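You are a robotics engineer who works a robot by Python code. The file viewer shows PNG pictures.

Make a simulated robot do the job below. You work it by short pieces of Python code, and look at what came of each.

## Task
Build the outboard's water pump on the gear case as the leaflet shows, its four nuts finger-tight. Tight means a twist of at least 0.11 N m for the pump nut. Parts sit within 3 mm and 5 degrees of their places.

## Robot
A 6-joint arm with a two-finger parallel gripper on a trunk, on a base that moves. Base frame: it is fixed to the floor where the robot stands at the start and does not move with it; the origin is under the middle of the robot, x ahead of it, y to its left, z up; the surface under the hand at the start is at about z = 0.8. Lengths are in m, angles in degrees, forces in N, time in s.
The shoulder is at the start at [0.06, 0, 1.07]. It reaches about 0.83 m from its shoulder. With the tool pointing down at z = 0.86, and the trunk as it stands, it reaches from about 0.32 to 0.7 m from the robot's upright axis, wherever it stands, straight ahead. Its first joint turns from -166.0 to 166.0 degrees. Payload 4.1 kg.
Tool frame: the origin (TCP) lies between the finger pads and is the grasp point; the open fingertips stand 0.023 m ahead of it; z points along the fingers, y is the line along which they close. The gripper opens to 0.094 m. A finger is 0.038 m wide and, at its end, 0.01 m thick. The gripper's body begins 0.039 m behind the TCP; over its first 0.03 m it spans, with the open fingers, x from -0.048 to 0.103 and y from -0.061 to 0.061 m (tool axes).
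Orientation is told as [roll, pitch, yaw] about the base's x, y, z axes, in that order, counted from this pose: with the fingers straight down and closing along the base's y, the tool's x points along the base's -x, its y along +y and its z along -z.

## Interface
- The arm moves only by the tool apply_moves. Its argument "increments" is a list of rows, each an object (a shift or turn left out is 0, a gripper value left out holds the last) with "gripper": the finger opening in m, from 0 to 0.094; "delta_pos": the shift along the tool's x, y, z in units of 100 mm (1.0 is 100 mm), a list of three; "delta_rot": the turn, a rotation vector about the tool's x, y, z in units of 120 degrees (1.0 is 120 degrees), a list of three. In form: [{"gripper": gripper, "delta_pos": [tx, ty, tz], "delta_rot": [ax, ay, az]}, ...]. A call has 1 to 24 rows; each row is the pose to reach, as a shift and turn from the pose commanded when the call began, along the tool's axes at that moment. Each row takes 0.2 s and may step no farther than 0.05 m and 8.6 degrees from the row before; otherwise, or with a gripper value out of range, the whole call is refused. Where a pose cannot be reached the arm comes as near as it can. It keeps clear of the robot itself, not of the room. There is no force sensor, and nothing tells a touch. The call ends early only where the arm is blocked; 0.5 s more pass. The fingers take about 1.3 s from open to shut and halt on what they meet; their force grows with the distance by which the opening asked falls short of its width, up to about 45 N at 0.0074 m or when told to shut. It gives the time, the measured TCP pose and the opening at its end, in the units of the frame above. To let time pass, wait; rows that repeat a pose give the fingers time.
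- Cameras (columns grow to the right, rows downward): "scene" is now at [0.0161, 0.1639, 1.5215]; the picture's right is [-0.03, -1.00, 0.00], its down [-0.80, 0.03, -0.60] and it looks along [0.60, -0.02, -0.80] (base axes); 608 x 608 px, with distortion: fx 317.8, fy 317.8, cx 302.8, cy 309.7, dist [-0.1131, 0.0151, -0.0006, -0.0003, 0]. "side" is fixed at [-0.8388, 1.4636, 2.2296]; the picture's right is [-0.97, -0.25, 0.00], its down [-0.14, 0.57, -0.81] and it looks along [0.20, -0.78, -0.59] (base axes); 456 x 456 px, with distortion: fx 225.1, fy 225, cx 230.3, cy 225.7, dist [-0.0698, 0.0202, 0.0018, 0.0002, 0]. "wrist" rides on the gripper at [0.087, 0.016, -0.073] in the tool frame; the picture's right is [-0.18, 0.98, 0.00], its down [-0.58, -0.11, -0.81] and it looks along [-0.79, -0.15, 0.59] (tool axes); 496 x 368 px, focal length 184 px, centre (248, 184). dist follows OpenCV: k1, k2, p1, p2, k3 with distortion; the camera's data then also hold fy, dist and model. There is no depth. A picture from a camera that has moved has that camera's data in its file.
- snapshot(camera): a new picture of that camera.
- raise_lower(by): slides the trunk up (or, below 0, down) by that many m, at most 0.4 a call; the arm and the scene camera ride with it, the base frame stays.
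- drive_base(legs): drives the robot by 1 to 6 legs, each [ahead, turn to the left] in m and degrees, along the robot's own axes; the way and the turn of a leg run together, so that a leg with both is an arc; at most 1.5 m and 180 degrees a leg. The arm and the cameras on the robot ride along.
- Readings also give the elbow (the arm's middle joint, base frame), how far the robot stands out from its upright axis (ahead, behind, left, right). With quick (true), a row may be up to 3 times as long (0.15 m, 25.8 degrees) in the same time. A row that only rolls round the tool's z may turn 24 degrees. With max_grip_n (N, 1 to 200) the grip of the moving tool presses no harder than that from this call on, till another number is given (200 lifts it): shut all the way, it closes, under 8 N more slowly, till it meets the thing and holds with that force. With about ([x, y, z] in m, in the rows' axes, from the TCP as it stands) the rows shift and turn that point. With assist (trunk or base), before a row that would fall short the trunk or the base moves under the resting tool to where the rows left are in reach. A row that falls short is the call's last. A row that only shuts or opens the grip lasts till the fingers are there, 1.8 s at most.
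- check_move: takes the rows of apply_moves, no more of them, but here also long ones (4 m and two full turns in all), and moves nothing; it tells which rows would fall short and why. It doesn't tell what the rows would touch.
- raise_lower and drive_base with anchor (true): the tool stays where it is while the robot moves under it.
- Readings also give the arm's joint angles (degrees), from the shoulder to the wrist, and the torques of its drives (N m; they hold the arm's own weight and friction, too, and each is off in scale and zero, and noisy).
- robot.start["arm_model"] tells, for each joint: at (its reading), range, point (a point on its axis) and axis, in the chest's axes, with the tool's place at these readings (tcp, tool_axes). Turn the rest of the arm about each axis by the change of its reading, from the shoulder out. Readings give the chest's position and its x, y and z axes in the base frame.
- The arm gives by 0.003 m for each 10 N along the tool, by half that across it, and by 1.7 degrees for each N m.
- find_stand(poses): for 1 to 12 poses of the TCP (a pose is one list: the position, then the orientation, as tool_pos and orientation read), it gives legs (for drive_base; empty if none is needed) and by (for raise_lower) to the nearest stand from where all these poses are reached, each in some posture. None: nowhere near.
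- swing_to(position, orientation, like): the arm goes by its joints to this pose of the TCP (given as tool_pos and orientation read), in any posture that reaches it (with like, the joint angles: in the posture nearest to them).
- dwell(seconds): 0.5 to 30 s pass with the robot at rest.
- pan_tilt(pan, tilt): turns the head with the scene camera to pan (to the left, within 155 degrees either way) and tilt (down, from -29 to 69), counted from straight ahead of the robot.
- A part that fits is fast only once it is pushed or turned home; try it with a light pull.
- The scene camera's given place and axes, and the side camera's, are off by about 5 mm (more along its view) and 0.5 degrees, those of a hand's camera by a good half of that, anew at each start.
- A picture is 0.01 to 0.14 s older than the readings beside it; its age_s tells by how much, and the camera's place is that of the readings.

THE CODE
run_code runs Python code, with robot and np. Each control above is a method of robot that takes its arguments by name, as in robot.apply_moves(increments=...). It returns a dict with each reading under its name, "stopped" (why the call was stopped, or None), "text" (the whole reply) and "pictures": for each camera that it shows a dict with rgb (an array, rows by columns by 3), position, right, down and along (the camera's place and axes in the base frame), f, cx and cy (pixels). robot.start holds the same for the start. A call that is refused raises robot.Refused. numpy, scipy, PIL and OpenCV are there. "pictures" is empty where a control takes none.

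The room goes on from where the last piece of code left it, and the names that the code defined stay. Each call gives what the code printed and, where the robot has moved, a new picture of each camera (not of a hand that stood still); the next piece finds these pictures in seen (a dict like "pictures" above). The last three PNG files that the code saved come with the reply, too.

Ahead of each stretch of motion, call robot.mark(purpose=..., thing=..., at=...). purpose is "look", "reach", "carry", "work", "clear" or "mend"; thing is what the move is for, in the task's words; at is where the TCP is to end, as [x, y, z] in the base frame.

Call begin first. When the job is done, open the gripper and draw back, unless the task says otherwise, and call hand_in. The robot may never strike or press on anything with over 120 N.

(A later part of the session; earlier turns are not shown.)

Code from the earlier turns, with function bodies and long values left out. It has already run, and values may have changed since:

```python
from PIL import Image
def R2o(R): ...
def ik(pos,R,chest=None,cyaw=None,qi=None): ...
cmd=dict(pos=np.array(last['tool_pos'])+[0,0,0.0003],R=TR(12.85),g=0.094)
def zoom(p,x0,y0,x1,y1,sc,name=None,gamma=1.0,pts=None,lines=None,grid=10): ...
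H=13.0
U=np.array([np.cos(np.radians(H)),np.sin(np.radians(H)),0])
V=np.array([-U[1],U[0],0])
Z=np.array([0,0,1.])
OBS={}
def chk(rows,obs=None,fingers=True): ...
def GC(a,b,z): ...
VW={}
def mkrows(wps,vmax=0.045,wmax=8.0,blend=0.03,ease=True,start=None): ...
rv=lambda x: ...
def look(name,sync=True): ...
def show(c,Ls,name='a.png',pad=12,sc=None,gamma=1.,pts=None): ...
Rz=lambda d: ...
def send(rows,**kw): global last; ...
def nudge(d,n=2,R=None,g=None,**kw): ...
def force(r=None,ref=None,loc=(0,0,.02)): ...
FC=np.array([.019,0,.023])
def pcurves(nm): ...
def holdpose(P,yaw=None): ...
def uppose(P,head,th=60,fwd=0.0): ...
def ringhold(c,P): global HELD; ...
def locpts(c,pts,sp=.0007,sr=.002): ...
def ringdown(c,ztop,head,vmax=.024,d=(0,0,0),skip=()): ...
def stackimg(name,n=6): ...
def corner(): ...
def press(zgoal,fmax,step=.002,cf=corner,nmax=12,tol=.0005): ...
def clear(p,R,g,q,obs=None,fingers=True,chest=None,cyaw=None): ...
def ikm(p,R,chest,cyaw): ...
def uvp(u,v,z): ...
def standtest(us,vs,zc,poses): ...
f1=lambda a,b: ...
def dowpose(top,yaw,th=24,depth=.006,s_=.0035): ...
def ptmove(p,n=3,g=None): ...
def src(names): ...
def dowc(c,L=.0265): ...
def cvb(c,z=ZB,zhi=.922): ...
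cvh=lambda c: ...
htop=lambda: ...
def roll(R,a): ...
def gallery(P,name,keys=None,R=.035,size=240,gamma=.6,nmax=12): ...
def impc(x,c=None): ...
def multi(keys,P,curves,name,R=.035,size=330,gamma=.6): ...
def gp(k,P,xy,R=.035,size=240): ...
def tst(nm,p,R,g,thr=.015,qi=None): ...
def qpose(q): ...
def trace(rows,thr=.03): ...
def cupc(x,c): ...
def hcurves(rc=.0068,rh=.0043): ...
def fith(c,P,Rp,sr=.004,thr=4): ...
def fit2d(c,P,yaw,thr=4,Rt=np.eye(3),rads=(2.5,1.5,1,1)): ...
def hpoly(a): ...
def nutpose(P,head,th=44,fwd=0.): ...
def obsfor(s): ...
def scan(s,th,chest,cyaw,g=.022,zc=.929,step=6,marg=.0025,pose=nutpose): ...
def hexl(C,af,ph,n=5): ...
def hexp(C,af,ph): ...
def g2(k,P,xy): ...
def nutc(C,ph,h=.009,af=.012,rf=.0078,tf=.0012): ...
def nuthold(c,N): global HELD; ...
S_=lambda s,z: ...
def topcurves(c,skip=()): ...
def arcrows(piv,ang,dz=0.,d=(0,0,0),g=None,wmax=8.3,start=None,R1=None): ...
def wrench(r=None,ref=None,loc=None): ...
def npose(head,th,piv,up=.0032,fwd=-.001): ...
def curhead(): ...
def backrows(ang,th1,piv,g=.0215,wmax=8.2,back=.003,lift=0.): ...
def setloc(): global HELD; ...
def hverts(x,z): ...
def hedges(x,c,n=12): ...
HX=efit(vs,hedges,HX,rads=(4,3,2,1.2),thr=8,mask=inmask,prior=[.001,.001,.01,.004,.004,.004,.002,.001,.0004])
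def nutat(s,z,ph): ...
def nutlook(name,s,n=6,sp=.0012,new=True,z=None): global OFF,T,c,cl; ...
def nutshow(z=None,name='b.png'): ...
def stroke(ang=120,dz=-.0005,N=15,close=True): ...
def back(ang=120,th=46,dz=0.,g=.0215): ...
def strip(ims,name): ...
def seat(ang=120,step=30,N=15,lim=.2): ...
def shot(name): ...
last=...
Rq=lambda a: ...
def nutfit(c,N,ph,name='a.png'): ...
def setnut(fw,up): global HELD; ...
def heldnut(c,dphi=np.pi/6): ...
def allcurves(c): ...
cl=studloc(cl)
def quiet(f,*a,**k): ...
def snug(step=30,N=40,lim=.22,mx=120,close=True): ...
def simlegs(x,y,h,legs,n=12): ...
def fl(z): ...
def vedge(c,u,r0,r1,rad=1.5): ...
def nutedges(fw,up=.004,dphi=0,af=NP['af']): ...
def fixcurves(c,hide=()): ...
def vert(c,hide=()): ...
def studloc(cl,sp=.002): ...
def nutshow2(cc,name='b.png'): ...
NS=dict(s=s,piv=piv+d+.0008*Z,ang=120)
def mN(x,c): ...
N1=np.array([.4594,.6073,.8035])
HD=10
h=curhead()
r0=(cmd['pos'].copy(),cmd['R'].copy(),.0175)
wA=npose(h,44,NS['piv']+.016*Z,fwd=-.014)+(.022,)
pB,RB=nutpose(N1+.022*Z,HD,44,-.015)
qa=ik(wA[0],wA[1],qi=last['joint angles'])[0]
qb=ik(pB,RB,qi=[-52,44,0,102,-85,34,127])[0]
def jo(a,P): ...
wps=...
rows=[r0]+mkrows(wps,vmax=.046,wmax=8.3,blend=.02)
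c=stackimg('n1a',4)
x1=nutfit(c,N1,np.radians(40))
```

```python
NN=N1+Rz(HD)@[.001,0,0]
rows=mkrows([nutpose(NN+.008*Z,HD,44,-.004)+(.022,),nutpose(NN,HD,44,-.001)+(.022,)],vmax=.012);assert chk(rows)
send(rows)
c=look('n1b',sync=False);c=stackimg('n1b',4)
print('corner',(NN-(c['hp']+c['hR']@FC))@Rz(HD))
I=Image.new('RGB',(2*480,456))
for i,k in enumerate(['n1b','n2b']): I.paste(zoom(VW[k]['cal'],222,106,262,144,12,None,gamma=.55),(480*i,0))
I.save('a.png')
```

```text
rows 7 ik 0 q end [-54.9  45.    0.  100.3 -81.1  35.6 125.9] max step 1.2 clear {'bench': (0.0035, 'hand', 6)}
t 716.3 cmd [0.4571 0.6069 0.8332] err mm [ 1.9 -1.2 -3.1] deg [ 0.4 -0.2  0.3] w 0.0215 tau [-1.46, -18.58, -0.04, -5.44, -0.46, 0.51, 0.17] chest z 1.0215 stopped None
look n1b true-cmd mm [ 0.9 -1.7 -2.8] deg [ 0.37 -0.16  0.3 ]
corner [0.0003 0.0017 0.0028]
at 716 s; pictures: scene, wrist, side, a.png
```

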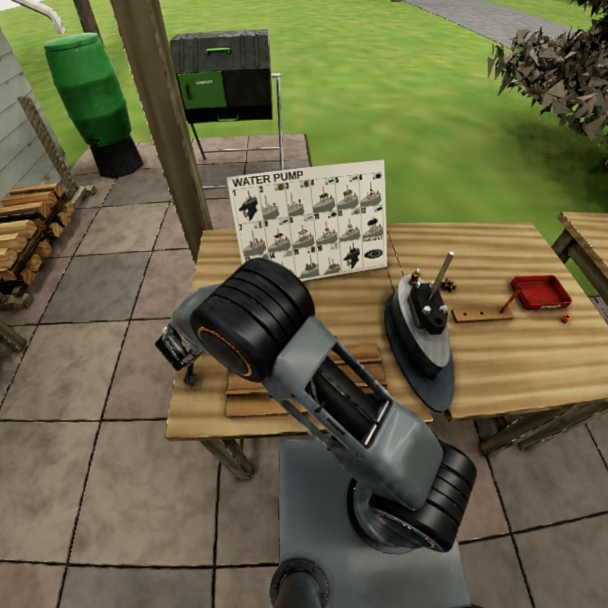

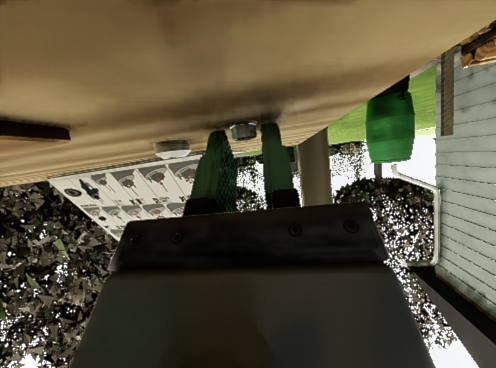

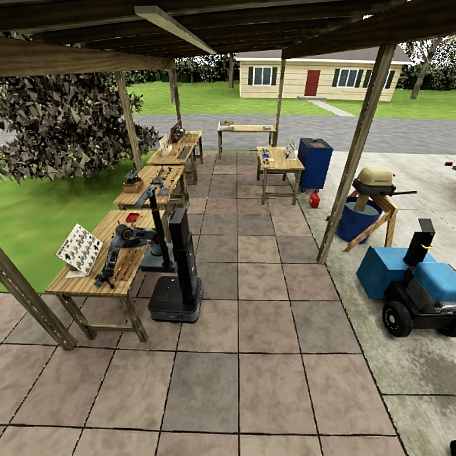

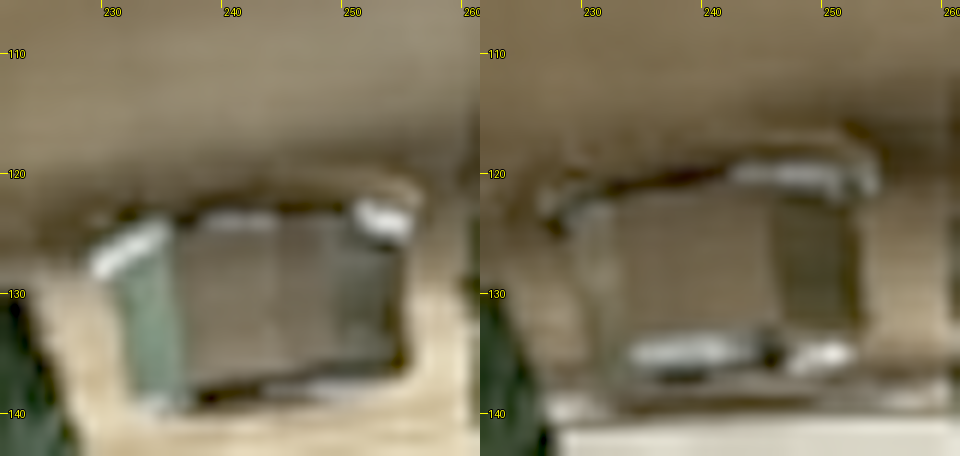

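```python
force()
p=cmd['pos']+.002*Z+.001*Rz(HD)@[0,1,0];R=cmd['R'].copy()
send([(p,R,.022),(p,R,0)],max_grip_n=22)
c=look('n1c',sync=False);c=stackimg('n1c',6)
I=Image.new('RGB',(3*480,456))
for i,k in enumerate(['n1c','n2c','fr4']): I.paste(zoom(VW[k]['cal'],222,106,262,144,12,None,gamma=.55),(480*i,0))
I.save('a.png');print('corner',(NN-(c['hp']+c['hR']@FC))@Rz(HD))
for k in['fr4','n2c','nr1','n1c']:
    cc=VW[k]['cal'];print(k,[vedge(cc,u,a,b) for u,a,b in((233.4,124,131),(246.5,123,130),(253.3,124,129))])
```

```text
force U,V,Z [ 0.6 -0.  -0.3] tau res [-0.39  0.56  0.35 -0.16  0.05  0.06]
t 717.6 cmd [0.457  0.6079 0.8352] err mm [ 0.7  0.2 -1.3] deg [ 0.4 -0.2  0.3] w 0.0123 tau [-1.52, -18.74, -0.05, -5.56, -0.27, 0.45, 0.08] chest z 1.0215 stopped None
look n1c true-cmd mm [ 0.5 -0.4 -1. ] deg [ 0.4  -0.19  0.32]
corner [ 0.0004 -0.0008 -0.001 ]
fr4 [(234.26, 85.0), (247.12, 61.0), (252.64, 34.0)]
n2c [(232.93, 23.0), (246.01, 11.0), (253.29, 26.0)]
nr1 [(232.86, 27.0), (246.03, 51.0), (253.01, 11.0)]
n1c [(233.34, 45.0), (245.9, 9.0), (253.22, 34.0)]
at 718 s; pictures: scene, wrist, side, a.png
```

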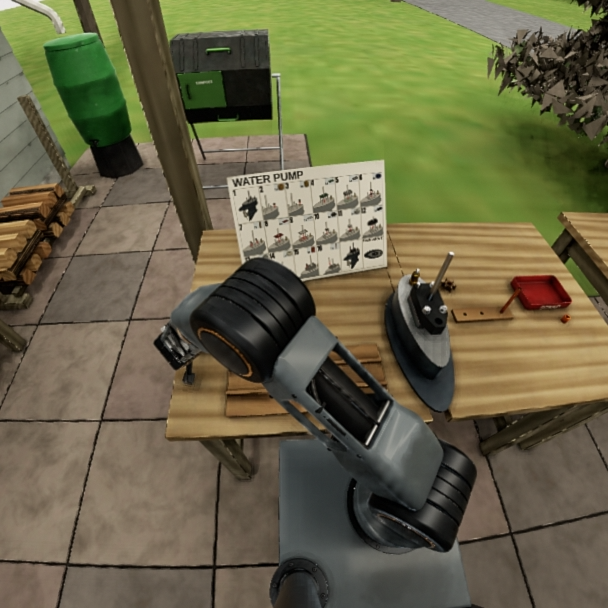

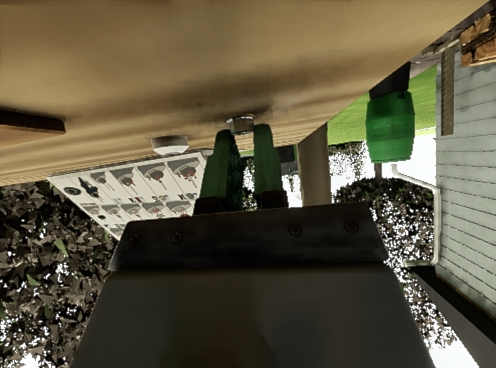

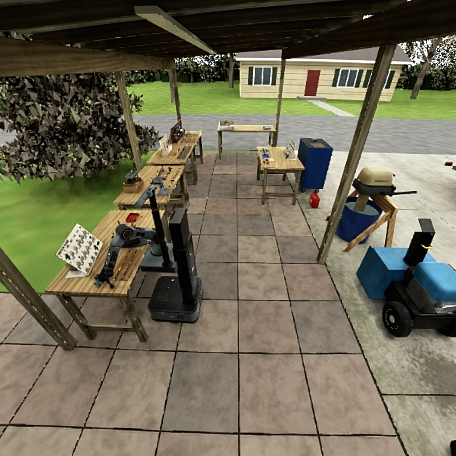

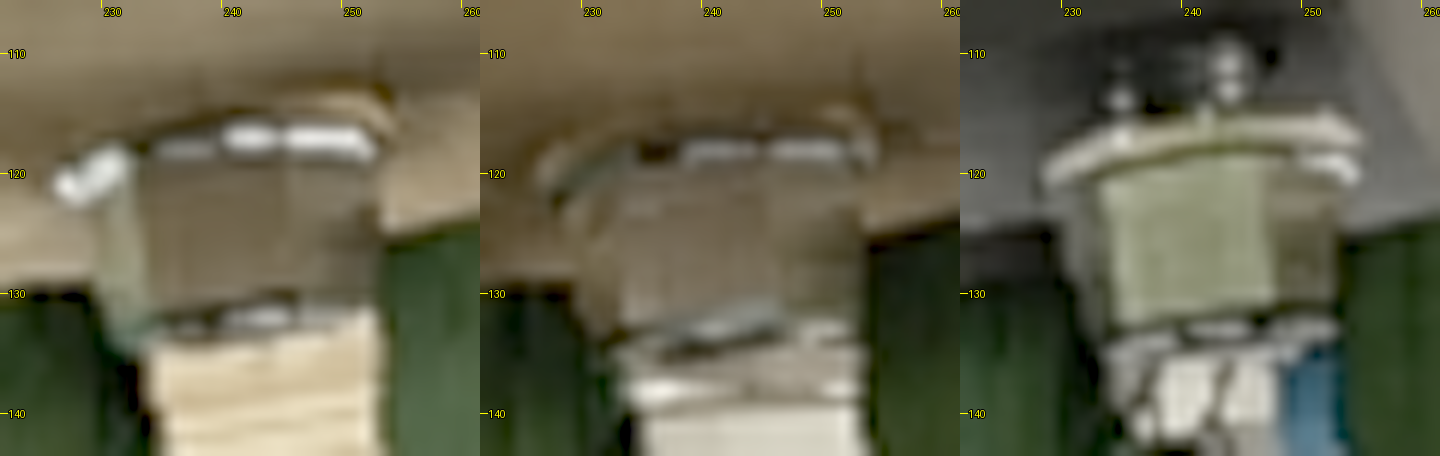

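```python
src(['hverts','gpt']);print(HX)
HELD=dict(loc=None,Rrel=c['hR'].T@Rz(np.degrees(np.arctan2(c['hR'][1,1],c['hR'][0,1]))-90));setnut(-.0016,.0043)
s='FL';HS=H-151+88
wps=[holdpose(NN+.035*Z,HD),holdpose(uvp(.575,.40,.895),0),holdpose(GC(.02,.16,.96),-25),holdpose(GC(.028,.045,.962),HS+3),holdpose(S_(s,.9440),HS)]
rows=mkrows(wps,vmax=.044,blend=.03);print(chk([(p,R,.0145) for p,R,g in rows]));trace(rows)
```

```text
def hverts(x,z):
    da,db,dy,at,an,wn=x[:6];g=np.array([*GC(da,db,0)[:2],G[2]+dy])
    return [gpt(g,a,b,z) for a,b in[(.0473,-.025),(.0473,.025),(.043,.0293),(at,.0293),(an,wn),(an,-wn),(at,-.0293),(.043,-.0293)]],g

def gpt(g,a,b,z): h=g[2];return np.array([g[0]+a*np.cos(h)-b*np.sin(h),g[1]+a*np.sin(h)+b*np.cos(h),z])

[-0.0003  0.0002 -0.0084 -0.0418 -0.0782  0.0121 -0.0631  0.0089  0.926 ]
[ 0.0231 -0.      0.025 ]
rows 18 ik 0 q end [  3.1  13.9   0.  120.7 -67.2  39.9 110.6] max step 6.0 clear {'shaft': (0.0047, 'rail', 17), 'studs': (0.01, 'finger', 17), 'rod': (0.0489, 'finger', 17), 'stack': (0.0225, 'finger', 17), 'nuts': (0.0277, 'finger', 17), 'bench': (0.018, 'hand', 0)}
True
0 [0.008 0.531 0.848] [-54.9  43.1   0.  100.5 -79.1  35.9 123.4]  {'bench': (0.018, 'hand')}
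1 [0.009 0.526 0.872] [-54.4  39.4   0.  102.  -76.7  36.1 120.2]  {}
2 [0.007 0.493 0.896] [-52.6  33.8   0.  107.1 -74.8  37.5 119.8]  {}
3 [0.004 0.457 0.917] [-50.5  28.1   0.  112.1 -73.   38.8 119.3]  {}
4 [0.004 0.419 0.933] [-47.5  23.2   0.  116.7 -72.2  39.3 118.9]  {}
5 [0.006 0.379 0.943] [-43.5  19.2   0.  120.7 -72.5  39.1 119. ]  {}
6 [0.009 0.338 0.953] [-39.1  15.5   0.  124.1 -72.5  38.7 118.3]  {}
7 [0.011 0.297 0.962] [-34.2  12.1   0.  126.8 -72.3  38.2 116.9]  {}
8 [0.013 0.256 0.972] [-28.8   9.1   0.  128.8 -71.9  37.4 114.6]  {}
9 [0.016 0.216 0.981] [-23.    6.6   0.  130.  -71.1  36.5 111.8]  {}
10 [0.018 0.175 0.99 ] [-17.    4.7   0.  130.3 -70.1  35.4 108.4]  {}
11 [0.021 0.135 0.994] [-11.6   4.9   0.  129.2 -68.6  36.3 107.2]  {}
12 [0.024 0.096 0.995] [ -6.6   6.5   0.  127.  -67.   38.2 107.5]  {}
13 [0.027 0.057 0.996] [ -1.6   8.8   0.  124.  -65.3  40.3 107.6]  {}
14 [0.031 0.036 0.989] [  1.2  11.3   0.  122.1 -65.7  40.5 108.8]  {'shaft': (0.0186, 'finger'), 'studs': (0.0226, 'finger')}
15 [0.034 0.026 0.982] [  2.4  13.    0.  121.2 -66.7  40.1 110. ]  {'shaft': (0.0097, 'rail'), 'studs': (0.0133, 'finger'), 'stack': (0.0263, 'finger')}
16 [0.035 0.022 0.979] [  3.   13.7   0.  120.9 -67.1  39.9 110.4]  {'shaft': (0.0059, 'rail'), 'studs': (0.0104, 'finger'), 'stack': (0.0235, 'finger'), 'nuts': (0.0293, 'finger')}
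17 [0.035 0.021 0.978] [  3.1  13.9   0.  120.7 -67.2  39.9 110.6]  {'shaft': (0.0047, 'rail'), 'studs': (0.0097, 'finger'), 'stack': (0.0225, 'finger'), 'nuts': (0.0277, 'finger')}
at 718 s; pictures: none, as the robot has not moved
```

```python
HS=H-151+85;wps[-2:]=[holdpose(GC(.028,.045,.962),HS+3),holdpose(S_(s,.9445)+.001*V,HS)]
rows=mkrows(wps,vmax=.044,blend=.03);assert chk([(p,R,.0145) for p,R,g in rows])
robot.mark(purpose='carry',thing='pump nut onto the far left stud',at=list(holdpose(S_(s,.931),HS)[0]))
send(rows);ref=dict(last);force()
OFF=np.zeros(3)
nutlook('fl1',s,sp=.002);c3=studloc(cl);nutshow2(c3)
show(c3,vert(c3)+[(L,1) for L in hedges(HX,c3)],'a.png',pad=5,gamma=.6)
print([vedge(c,u,a,b) for u,a,b in((233.4,124,131),(246.5,123,130),(253.3,124,129))])
```

```text
rows 18 ik 0 q end [  2.5  14.7   0.  119.5 -65.4  42.5 111.6] max step 6.1 clear {'shaft': (0.0078, 'rail', 17), 'studs': (0.0102, 'finger', 17), 'rod': (0.0492, 'finger', 17), 'stack': (0.023, 'finger', 17), 'nuts': (0.0293, 'finger', 17), 'bench': (0.0183, 'hand', 0)}
t 721.5 cmd [0.5962 0.1163 0.9785] err mm [-3.1 -3.9 -1.6] deg [0.2 0.3 0.4] w 0.0122 tau [-1.1, -12.79, -0.17, -6.45, -0.61, 0.28, 0.15] chest z 1.0215 stopped None
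force U,V,Z [-0.5  0.3 -0.3] tau res [-0.03 -0.17  0.1  -0.2  -0.01  0.04]
look fl1 true-cmd mm [-2.8 -3.4 -1.8] deg [0.26 0.31 0.4 ]
locate d mm [-0.97 -0.82 -1.35] deg [ 0.   -0.07 -0.02] n 124 med px 0.19 sd [0.12 0.13 0.12]
held point z 0.9422  off mm U -2.93 V -0.74
OFF mm [-2.3 -2.5 -2.3]
locate d mm [-0.24  0.15  0.  ] deg [-0.    0.03 -0.01] n 65 med px 0.14 sd [0.1  0.18 2.  ]
held point z 0.9422  off mm U -3.15 V -0.54
show a.png origin 0 4 sc 2
[(233.22, 47.0), (246.23, 4.0), (253.26, 47.0)]
at 722 s; pictures: scene, wrist, side, b.png, a.png
```

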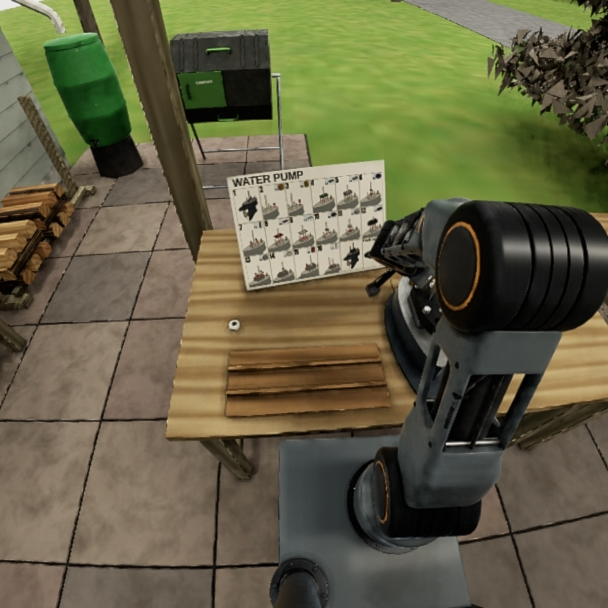

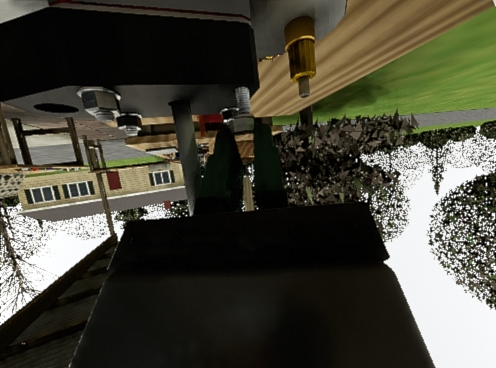

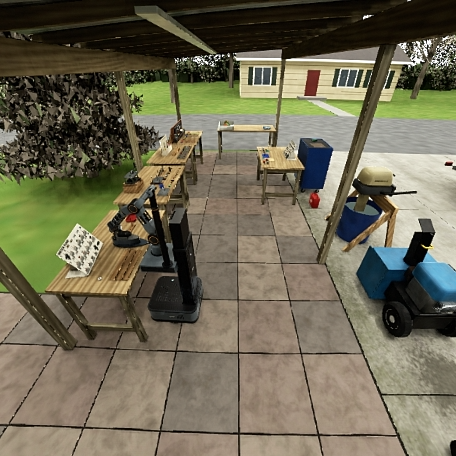

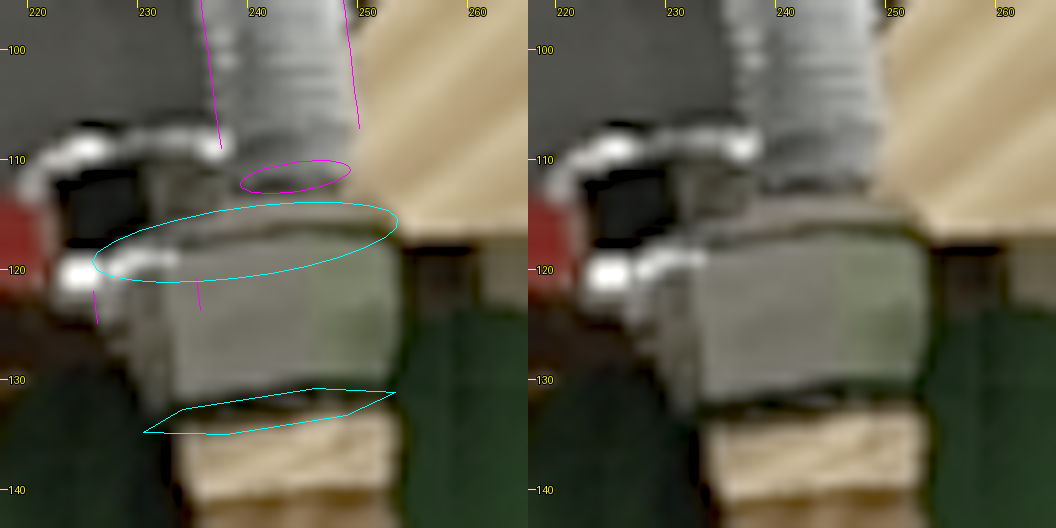

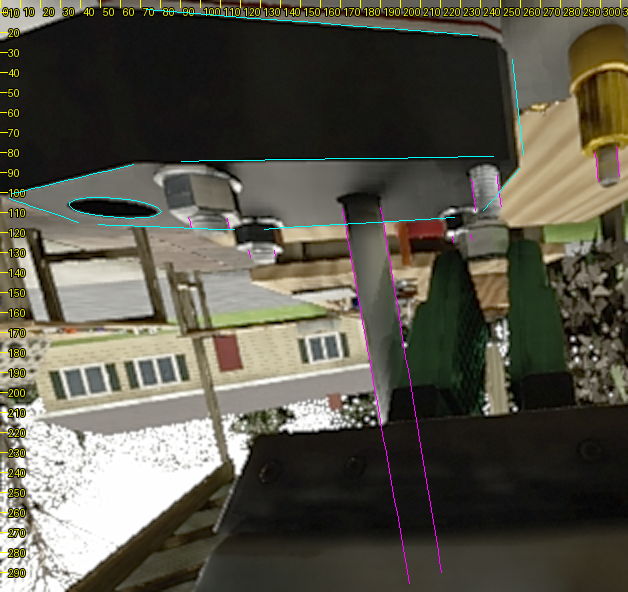

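```python
nudge(.0029*U+.0010*V-.0014*Z,3);force(ref=ref,loc=HELD['loc'])
nutlook('fl2',s);c3=studloc(cl);nutshow2(c3)
```

```text
t 722.4 cmd [0.5988 0.1179 0.9771] err mm [-0.5 -1.2 -0.8] deg [0.2 0.2 0.4] w 0.0122 tau [-1.28, -12.56, -0.08, -6.64, -0.48, 0.36, 0.09] chest z 1.0215 stopped None
force U,V,Z [ 0.8 -0.7 -0.4] tau res [-0.18  0.38 -0.18  0.13  0.08 -0.06]
look fl2 true-cmd mm [-0.6 -1.3 -1. ] deg [0.2  0.26 0.44]
locate d mm [-0.32  0.42  0.72] deg [ 0.01 -0.03 -0.04] n 128 med px 0.26 sd [0.12 0.14 0.13]
held point z 0.9422  off mm U 0.73 V 1.08
OFF mm [-1.8 -1.5 -0.9]
locate d mm [-0.23  0.23 -0.  ] deg [-0.01  0.03 -0.05] n 71 med px 0.21 sd [0.1  0.19 2.  ]
held point z 0.9422  off mm U 0.53 V 1.36
at 722 s; pictures: scene, wrist, side, b.png
```

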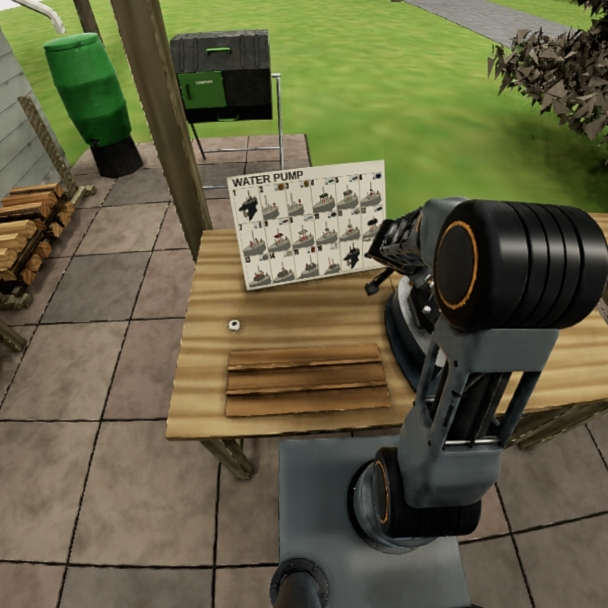

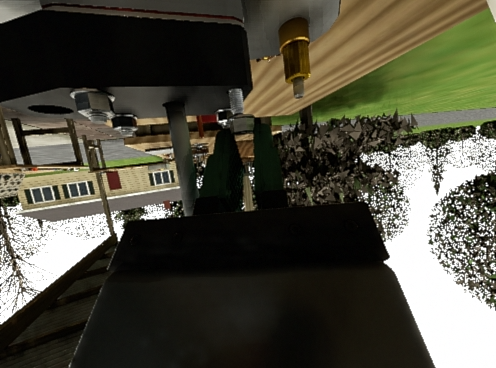

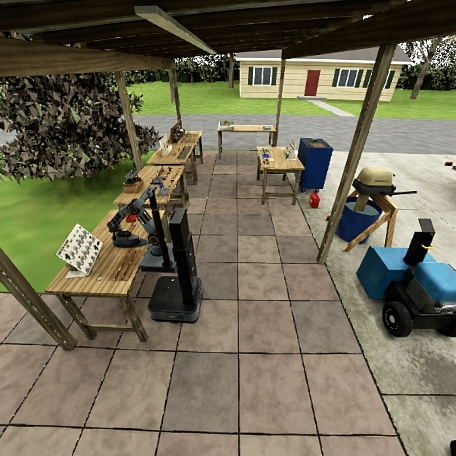

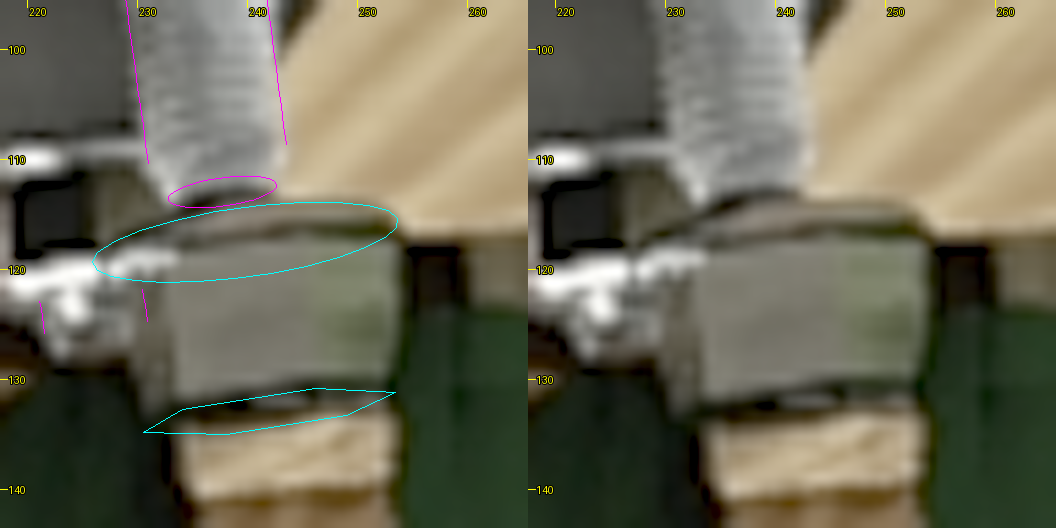

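```python
p0=cmd['pos'].copy();R=cmd['R'].copy();d=-.0007*U-.0007*V
send([(p0+d-.001*Z,R,0),(p0+d-.003*Z,R,0),(p0+d-.0048*Z,R,0)]);F=force(ref=ref,loc=HELD['loc'])
nutlook('fl3',s);c3=studloc(cl);nutshow2(c3)
```

```text
t 723.4 cmd [0.5983 0.1171 0.9723] err mm [-2.6 -0.5 -1.3] deg [ 0.2  0.2 -0.1] w 0.0122 tau [-1.32, -12.31, 0.02, -6.76, -0.52, 0.38, 0.13] chest z 1.0215 stopped None
force U,V,Z [ 0.4 -0.5 -0.4] tau res [-0.22  0.77 -0.38  0.09  0.08 -0.02]
look fl3 true-cmd mm [-1.7 -0.8 -1.8] deg [ 0.2   0.24 -0.04]
locate d mm [-0.45 -0.08 -0.48] deg [ 0.02 -0.02 -0.06] n 116 med px 0.24 sd [0.13 0.14 0.12]
held point z 0.9364  off mm U -0.30 V 0.72
OFF mm [-2.2 -1.2 -1.9]
locate d mm [-0.27  0.27 -0.  ] deg [-0.01  0.04 -0.04] n 54 med px 0.2 sd [0.1  0.19 2.  ]
held point z 0.9364  off mm U -0.53 V 1.04
at 723 s; pictures: scene, wrist, side, b.png
```

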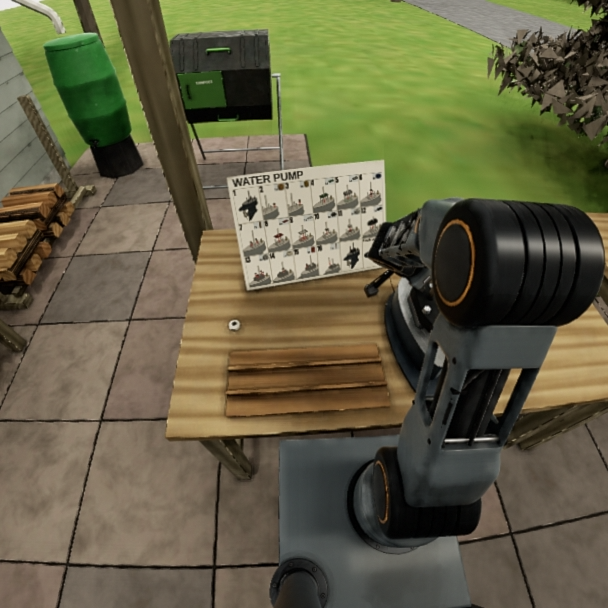

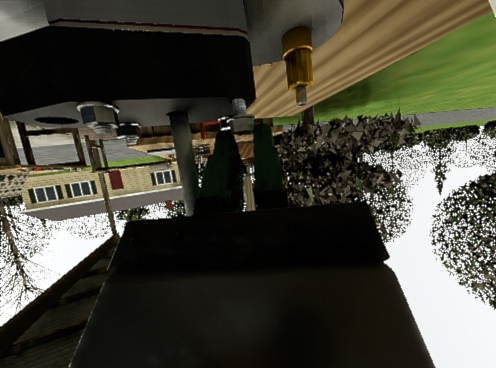

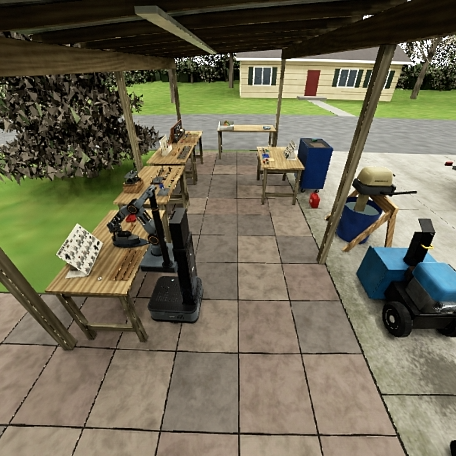

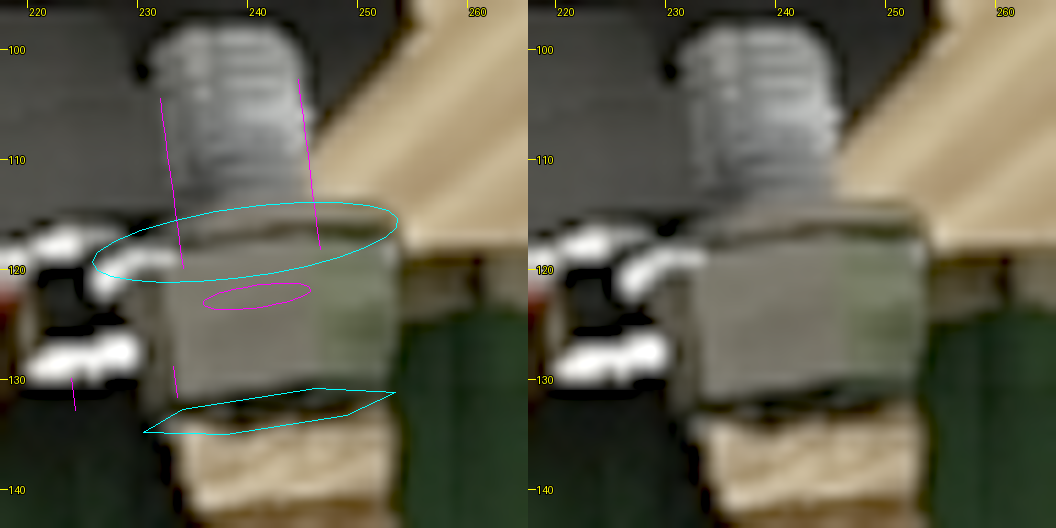

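```python
nudge(-.0003*V-.0066*Z,4);F=force(ref=ref,loc=HELD['loc'])
if F[2]<1.8:
    nudge(-.0012*Z,2);F=force(ref=ref,loc=HELD['loc'])
nutlook('fl4',s);c3=studloc(cl);nutshow2(c3)
```

```text
t 724.4 cmd [0.5983 0.1168 0.9657] err mm [-1.  -1.6  1. ] deg [ 0.2  0.3 -0.1] w 0.0122 tau [-0.71, -11.03, -0.19, -5.68, -0.51, 0.5, 0.15] chest z 1.0214 stopped None
force U,V,Z [0.4 1.2 2.4] tau res [ 0.39  2.14  0.65  0.09  0.19 -0.  ]
look fl4 true-cmd mm [-2.2 -1.8  0.6] deg [ 0.25  0.21 -0.02]
locate d mm [0.12 0.26 0.7 ] deg [ 0.01 -0.   -0.05] n 119 med px 0.21 sd [0.12 0.13 0.11]
held point z 0.9318  off mm U -0.20 V 0.43
OFF mm [-2.1 -1.2  0.1]
locate d mm [-0.29  0.23  0.  ] deg [-0.01  0.02 -0.02] n 47 med px 0.18 sd [0.1  0.19 2.  ]
held point z 0.9318  off mm U -0.45 V 0.72
at 724 s; pictures: scene, wrist, side, b.png
```

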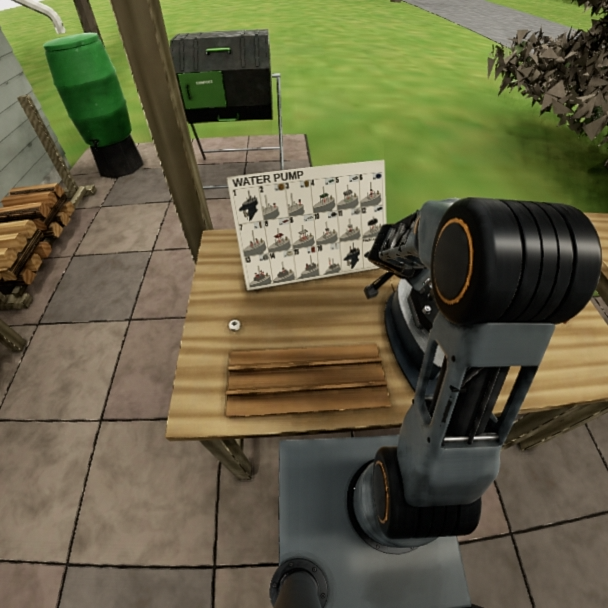

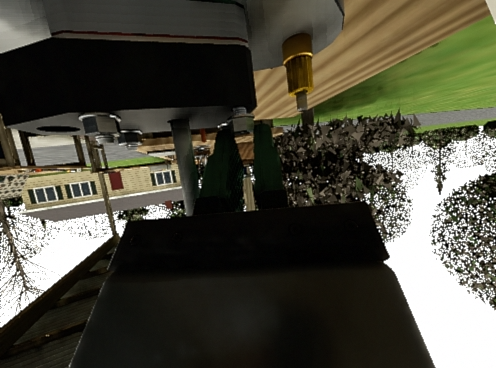

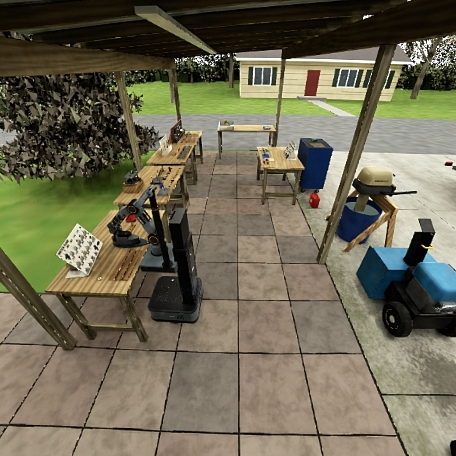

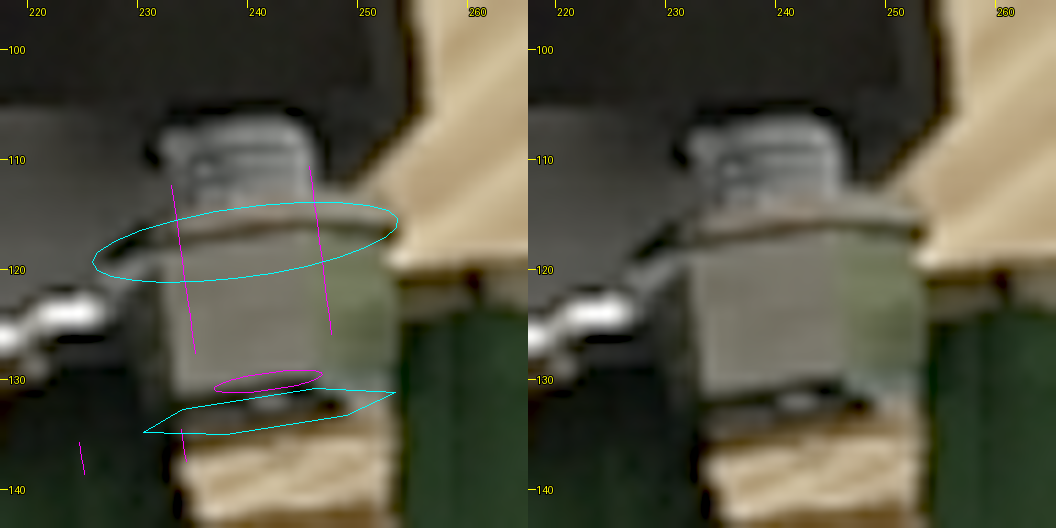

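```python
setnut(-.0013,.0045)
piv=cmd['pos']+cmd['R']@HELD['loc'];print(piv)
d=.0002*V
rows0=arcrows(piv,-116,0.0003,d=d,g=0);rows=[]
locp=HELD['loc']+HELD['Rrel']@[0,0,.0065]
for i,(p,R,g) in enumerate(rows0):
    R2=rv(np.radians(2.5)*min(1,(i+1)/5)*R[:,1]*(1 if np.degrees(np.arccos(-(rv(.01*R[:,1])@R)[2,2]))>np.degrees(np.arccos(-R[2,2])) else -1))@R
    rows.append((p+R@locp-R2@locp,R2,0))
print(np.degrees(np.arccos(-rows[-1][1][2,2])));assert chk([(p,R,.0145) for p,R,g in rows],obsfor(s))
robot.mark(purpose='work',thing='pump nut on the far left stud',at=list(rows[-1][0]))
send(rows,max_grip_n=15);W=wrench()
NS=dict(s=s,piv=piv+d+.0008*Z,ang=116)
nutlook('fl5',s);c3=studloc(cl);nutshow2(c3)
```

```text
[ 0.0231 -0.      0.0253]
[0.5992 0.116  0.9315]
46.75699368406377
rows 15 ik 0 q end [ 12.6  49.8   0.   64.9  -9.7 111.1 168.3] max step 6.3 clear {'shaft': (0.0056, 'finger', 6), 'rod': (0.0378, 'finger', 9), 'others': (0.0163, 'finger', 13)}
t 728.0 cmd [0.6014 0.1168 0.966 ] err mm [-3.  -1.5 -0.2] deg [0.  0.5 0.3] w 0.0123 tau [-1.75, -21.03, 0.06, -7.51, -0.21, 0.12, 0.2] chest z 1.0213 stopped None
wrench U,V,Z [-4.2  0.7 -0. ] Mz 0.073 sd [0.59 0.37 0.58 0.06] res [-0.68 -0.37 -0.96 -0.09 -0.64  0.09]
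look fl5 true-cmd mm [-2.3 -1.8 -0.4] deg [0.02 0.41 0.15]
locate d mm [-0.54 -0.21 -1.35] deg [-0.03 -0.05  0.02] n 84 med px 0.32 sd [0.29 0.13 0.13]
held point z 0.9303  off mm U -1.24 V -0.10
OFF mm [-2.8 -1.7 -1.5]
locate d mm [0.25 0.18 0.  ] deg [-0.02 -0.01 -0.08] n 35 med px 0.26 sd [0.59 0.18 2.  ]
held point z 0.9303  off mm U -0.96 V 0.02
at 728 s; pictures: scene, wrist, side, b.png
```

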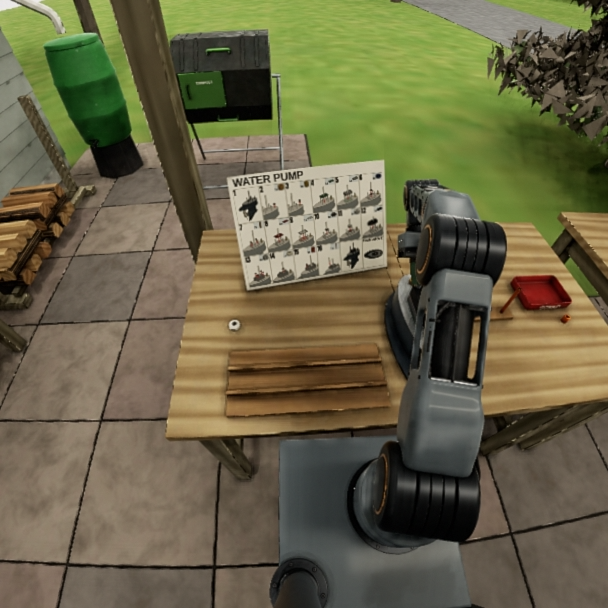

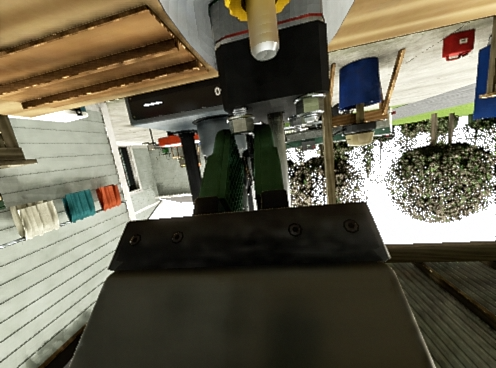

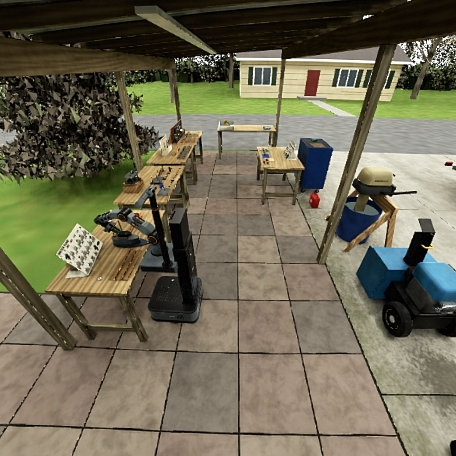

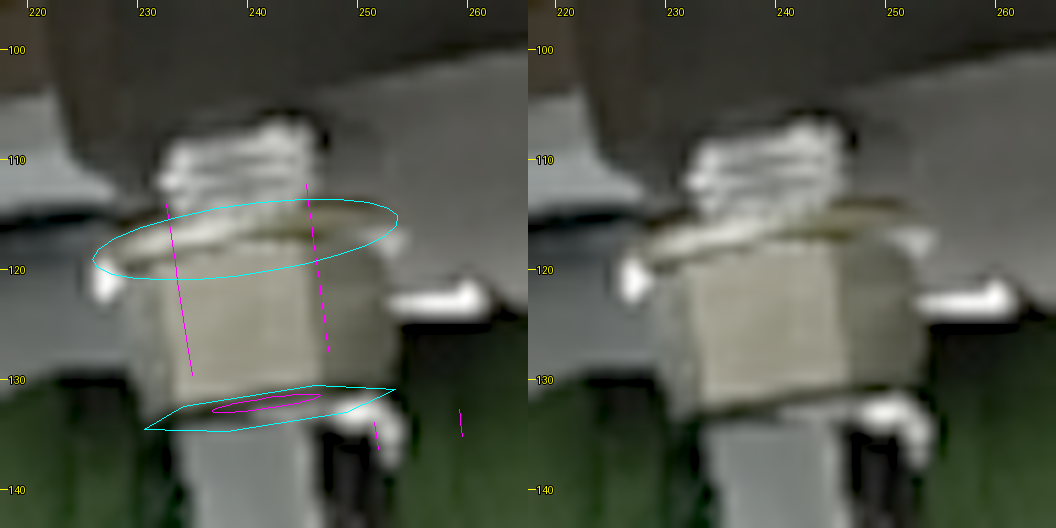

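```python
NS['piv']=NS['piv']-.0003*U+.0003*V
h=curhead();r0=(cmd['pos'].copy(),cmd['R'].copy(),.0175);r1=npose(h,46.5,NS['piv'],fwd=-.002)+(.0215,)
sv=dict(cmd);cmd.update(pos=r1[0],R=r1[1]);rb=backrows(120,46,NS['piv']);cmd.update(sv)
rows=[r0,r0,r1]+rb;assert chk(rows,obsfor(s))
send(rows);setloc()
nutlook('fl6',s);c3=studloc(cl);nutshow(.9308)
```

```text
rows 19 ik 0 q end [  1.9  15.6   0.  121.9 -72.7  40.  116.4] max step 6.1 clear {'shaft': (0.0053, 'finger', 0), 'rod': (0.0336, 'finger', 7), 'others': (0.0132, 'finger', 2)}
t 732.6 cmd [0.5959 0.1197 0.9651] err mm [-0.9  0.4  0.8] deg [0.2 0.1 0.1] w 0.0213 tau [-0.54, -12.55, -0.13, -6.61, -0.41, 0.35, 0.09] chest z 1.0213 stopped None
look fl6 true-cmd mm [-1.1 -0.4  0.8] deg [0.16 0.17 0.1 ]
locate d mm [ 0.98  0.62 -0.5 ] deg [-0.05  0.04 -0.07] n 117 med px 0.22 sd [0.16 0.14 0.11]
held point z 0.9314  off mm U 0.91 V 1.10
OFF mm [-0.9 -0.4 -0.9]
locate d mm [-0.52  0.48 -0.  ] deg [-0.    0.01 -0.05] n 44 med px 0.16 sd [0.1 0.2 2. ]
held point z 0.9314  off mm U 0.50 V 1.68
at 733 s; pictures: scene, wrist, side, b.png
```

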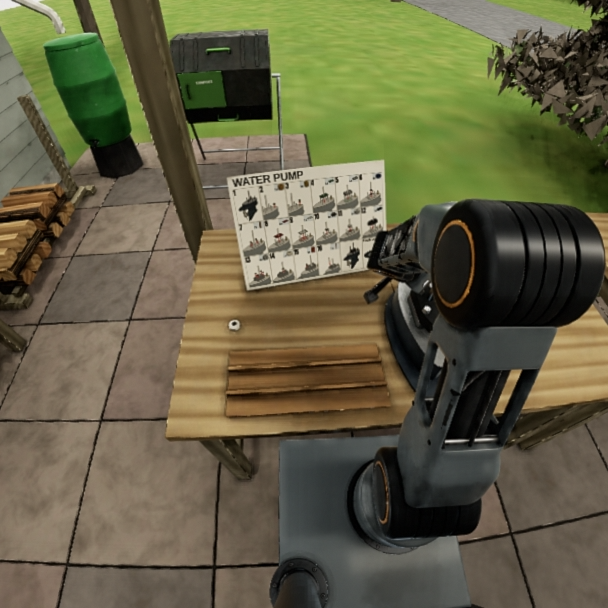

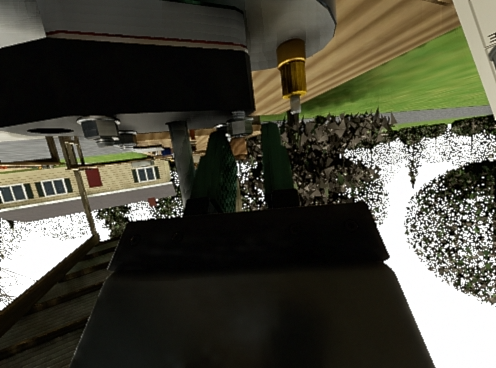

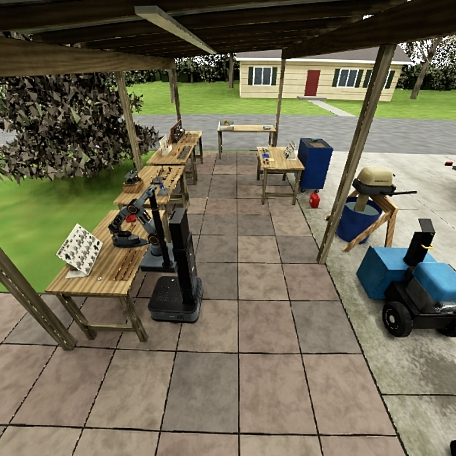

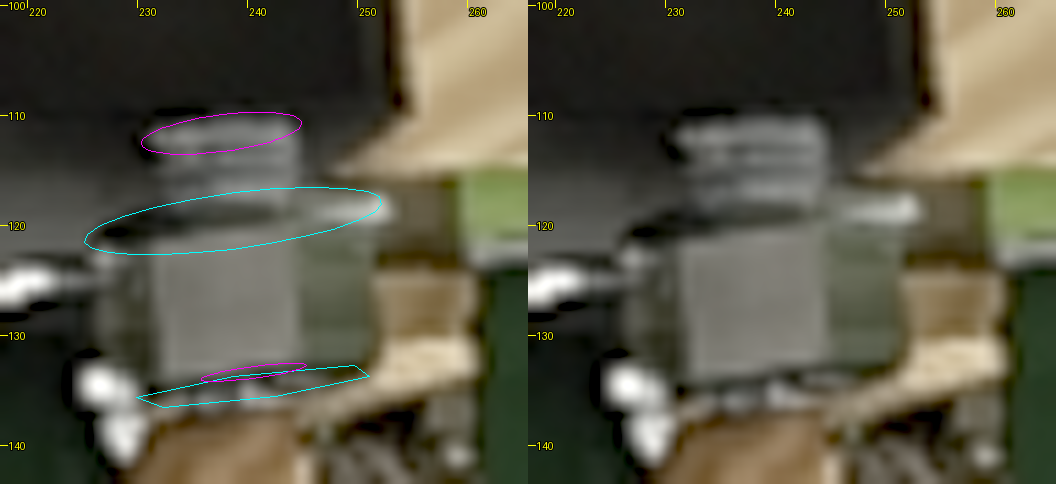

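```python
def stroke(ang=120,dz=-.0005,N=15,close=True,d=np.zeros(3)):
    st=dict(cmd,pos=cmd['pos']+d);piv=st['pos']+st['R']@HELD['loc']
    rows=arcrows(piv,-ang,dz,g=0,start=st);assert quiet(chk,[(p,R,.0145) for p,R,g in rows],obsfor(s))
    send(([(st['pos'].copy(),cmd['R'].copy(),0)] if close else [])+rows,max_grip_n=N);NS['piv']=NS['piv']+dz*Z+d
    return wrench()
for k in range(4):
    W=stroke(120,dz=-.00044,d=(-.0006*U-.0006*V-.0003*Z)*(k==0));NS['ang']+=120
    if last['gripper_width']>.0131 or W[3]>.17 or np.hypot(*W[:2])>10: print('resistance');break
    quiet(back)
print(NS)
nutlook('fl7',s);c3=studloc(cl);nutshow(.9308-.00043*(NS['ang']/120-1))
```

```text
t 737.5 cmd [0.6026 0.1165 0.9644] err mm [-2.9 -0.5  0.7] deg [0.5 0.4 0.1] w 0.0122 tau [-0.24, -19.85, 0.01, -6.84, -0.27, 0.11, 0.18] chest z 1.0213 stopped None
wrench U,V,Z [-1.9  1.9  2.2] Mz 0.067 sd [0.59 0.37 0.58 0.06] res [ 0.83  0.82 -0.27 -0.16 -0.64  0.07]
t 746.2 cmd [0.6026 0.1165 0.964 ] err mm [-0.9 -1.1 -1.6] deg [ 0.6  0.3 -0.1] w 0.0122 tau [0.11, -20.82, -0.17, -6.91, -0.7, 0.85, 0.17] chest z 1.0213 stopped None
wrench U,V,Z [ 0.6  2.7 -0.9] Mz 0.002 sd [0.59 0.37 0.58 0.06] res [ 1.18 -0.15 -0.34 -0.59  0.1   0.06]
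t 755.0 cmd [0.6026 0.1165 0.9635] err mm [-2.8 -2.1 -1.7] deg [0.4 0.3 0.2] w 0.0125 tau [-0.74, -20.69, -0.01, -7.12, -0.44, 0.86, 0.17] chest z 1.0213 stopped None
wrench U,V,Z [-0.1  1.3 -1.1] Mz 0.032 sd [0.59 0.37 0.58 0.06] res [ 0.33 -0.07 -0.57 -0.33  0.11  0.06]
t 763.9 cmd [0.6026 0.1165 0.9631] err mm [-1.9 -1.5 -2.3] deg [ 0.4 -0.   0.2] w 0.0126 tau [0.4, -20.69, 0.12, -6.49, -0.6, 1.37, 0.18] chest z 1.0226 stopped None
wrench U,V,Z [ 3.1  2.  -1.5] Mz 0.054 sd [0.58 0.37 0.58 0.05] res [ 1.47 -0.06  0.07 -0.49  0.62  0.07]
{'s': 'FL', 'piv': array([0.5983, 0.1157, 0.9302]), 'ang': 596}
look fl7 true-cmd mm [-1.8 -0.2  0.1] deg [0.1  0.3  0.02]
locate d mm [-1.    0.5  -0.17] deg [-0.11  0.   -0.06] n 106 med px 0.21 sd [0.16 0.14 0.11]
held point z 0.9297  off mm U -1.02 V 1.35
OFF mm [-2.4  0.2 -0.6]
locate d mm [-0.59  0.47 -0.  ] deg [-0.    0.01 -0.02] n 41 med px 0.23 sd [0.11 0.22 2.  ]
held point z 0.9297  off mm U -1.50 V 1.93
at 768 s; pictures: scene, wrist, side, b.png
```

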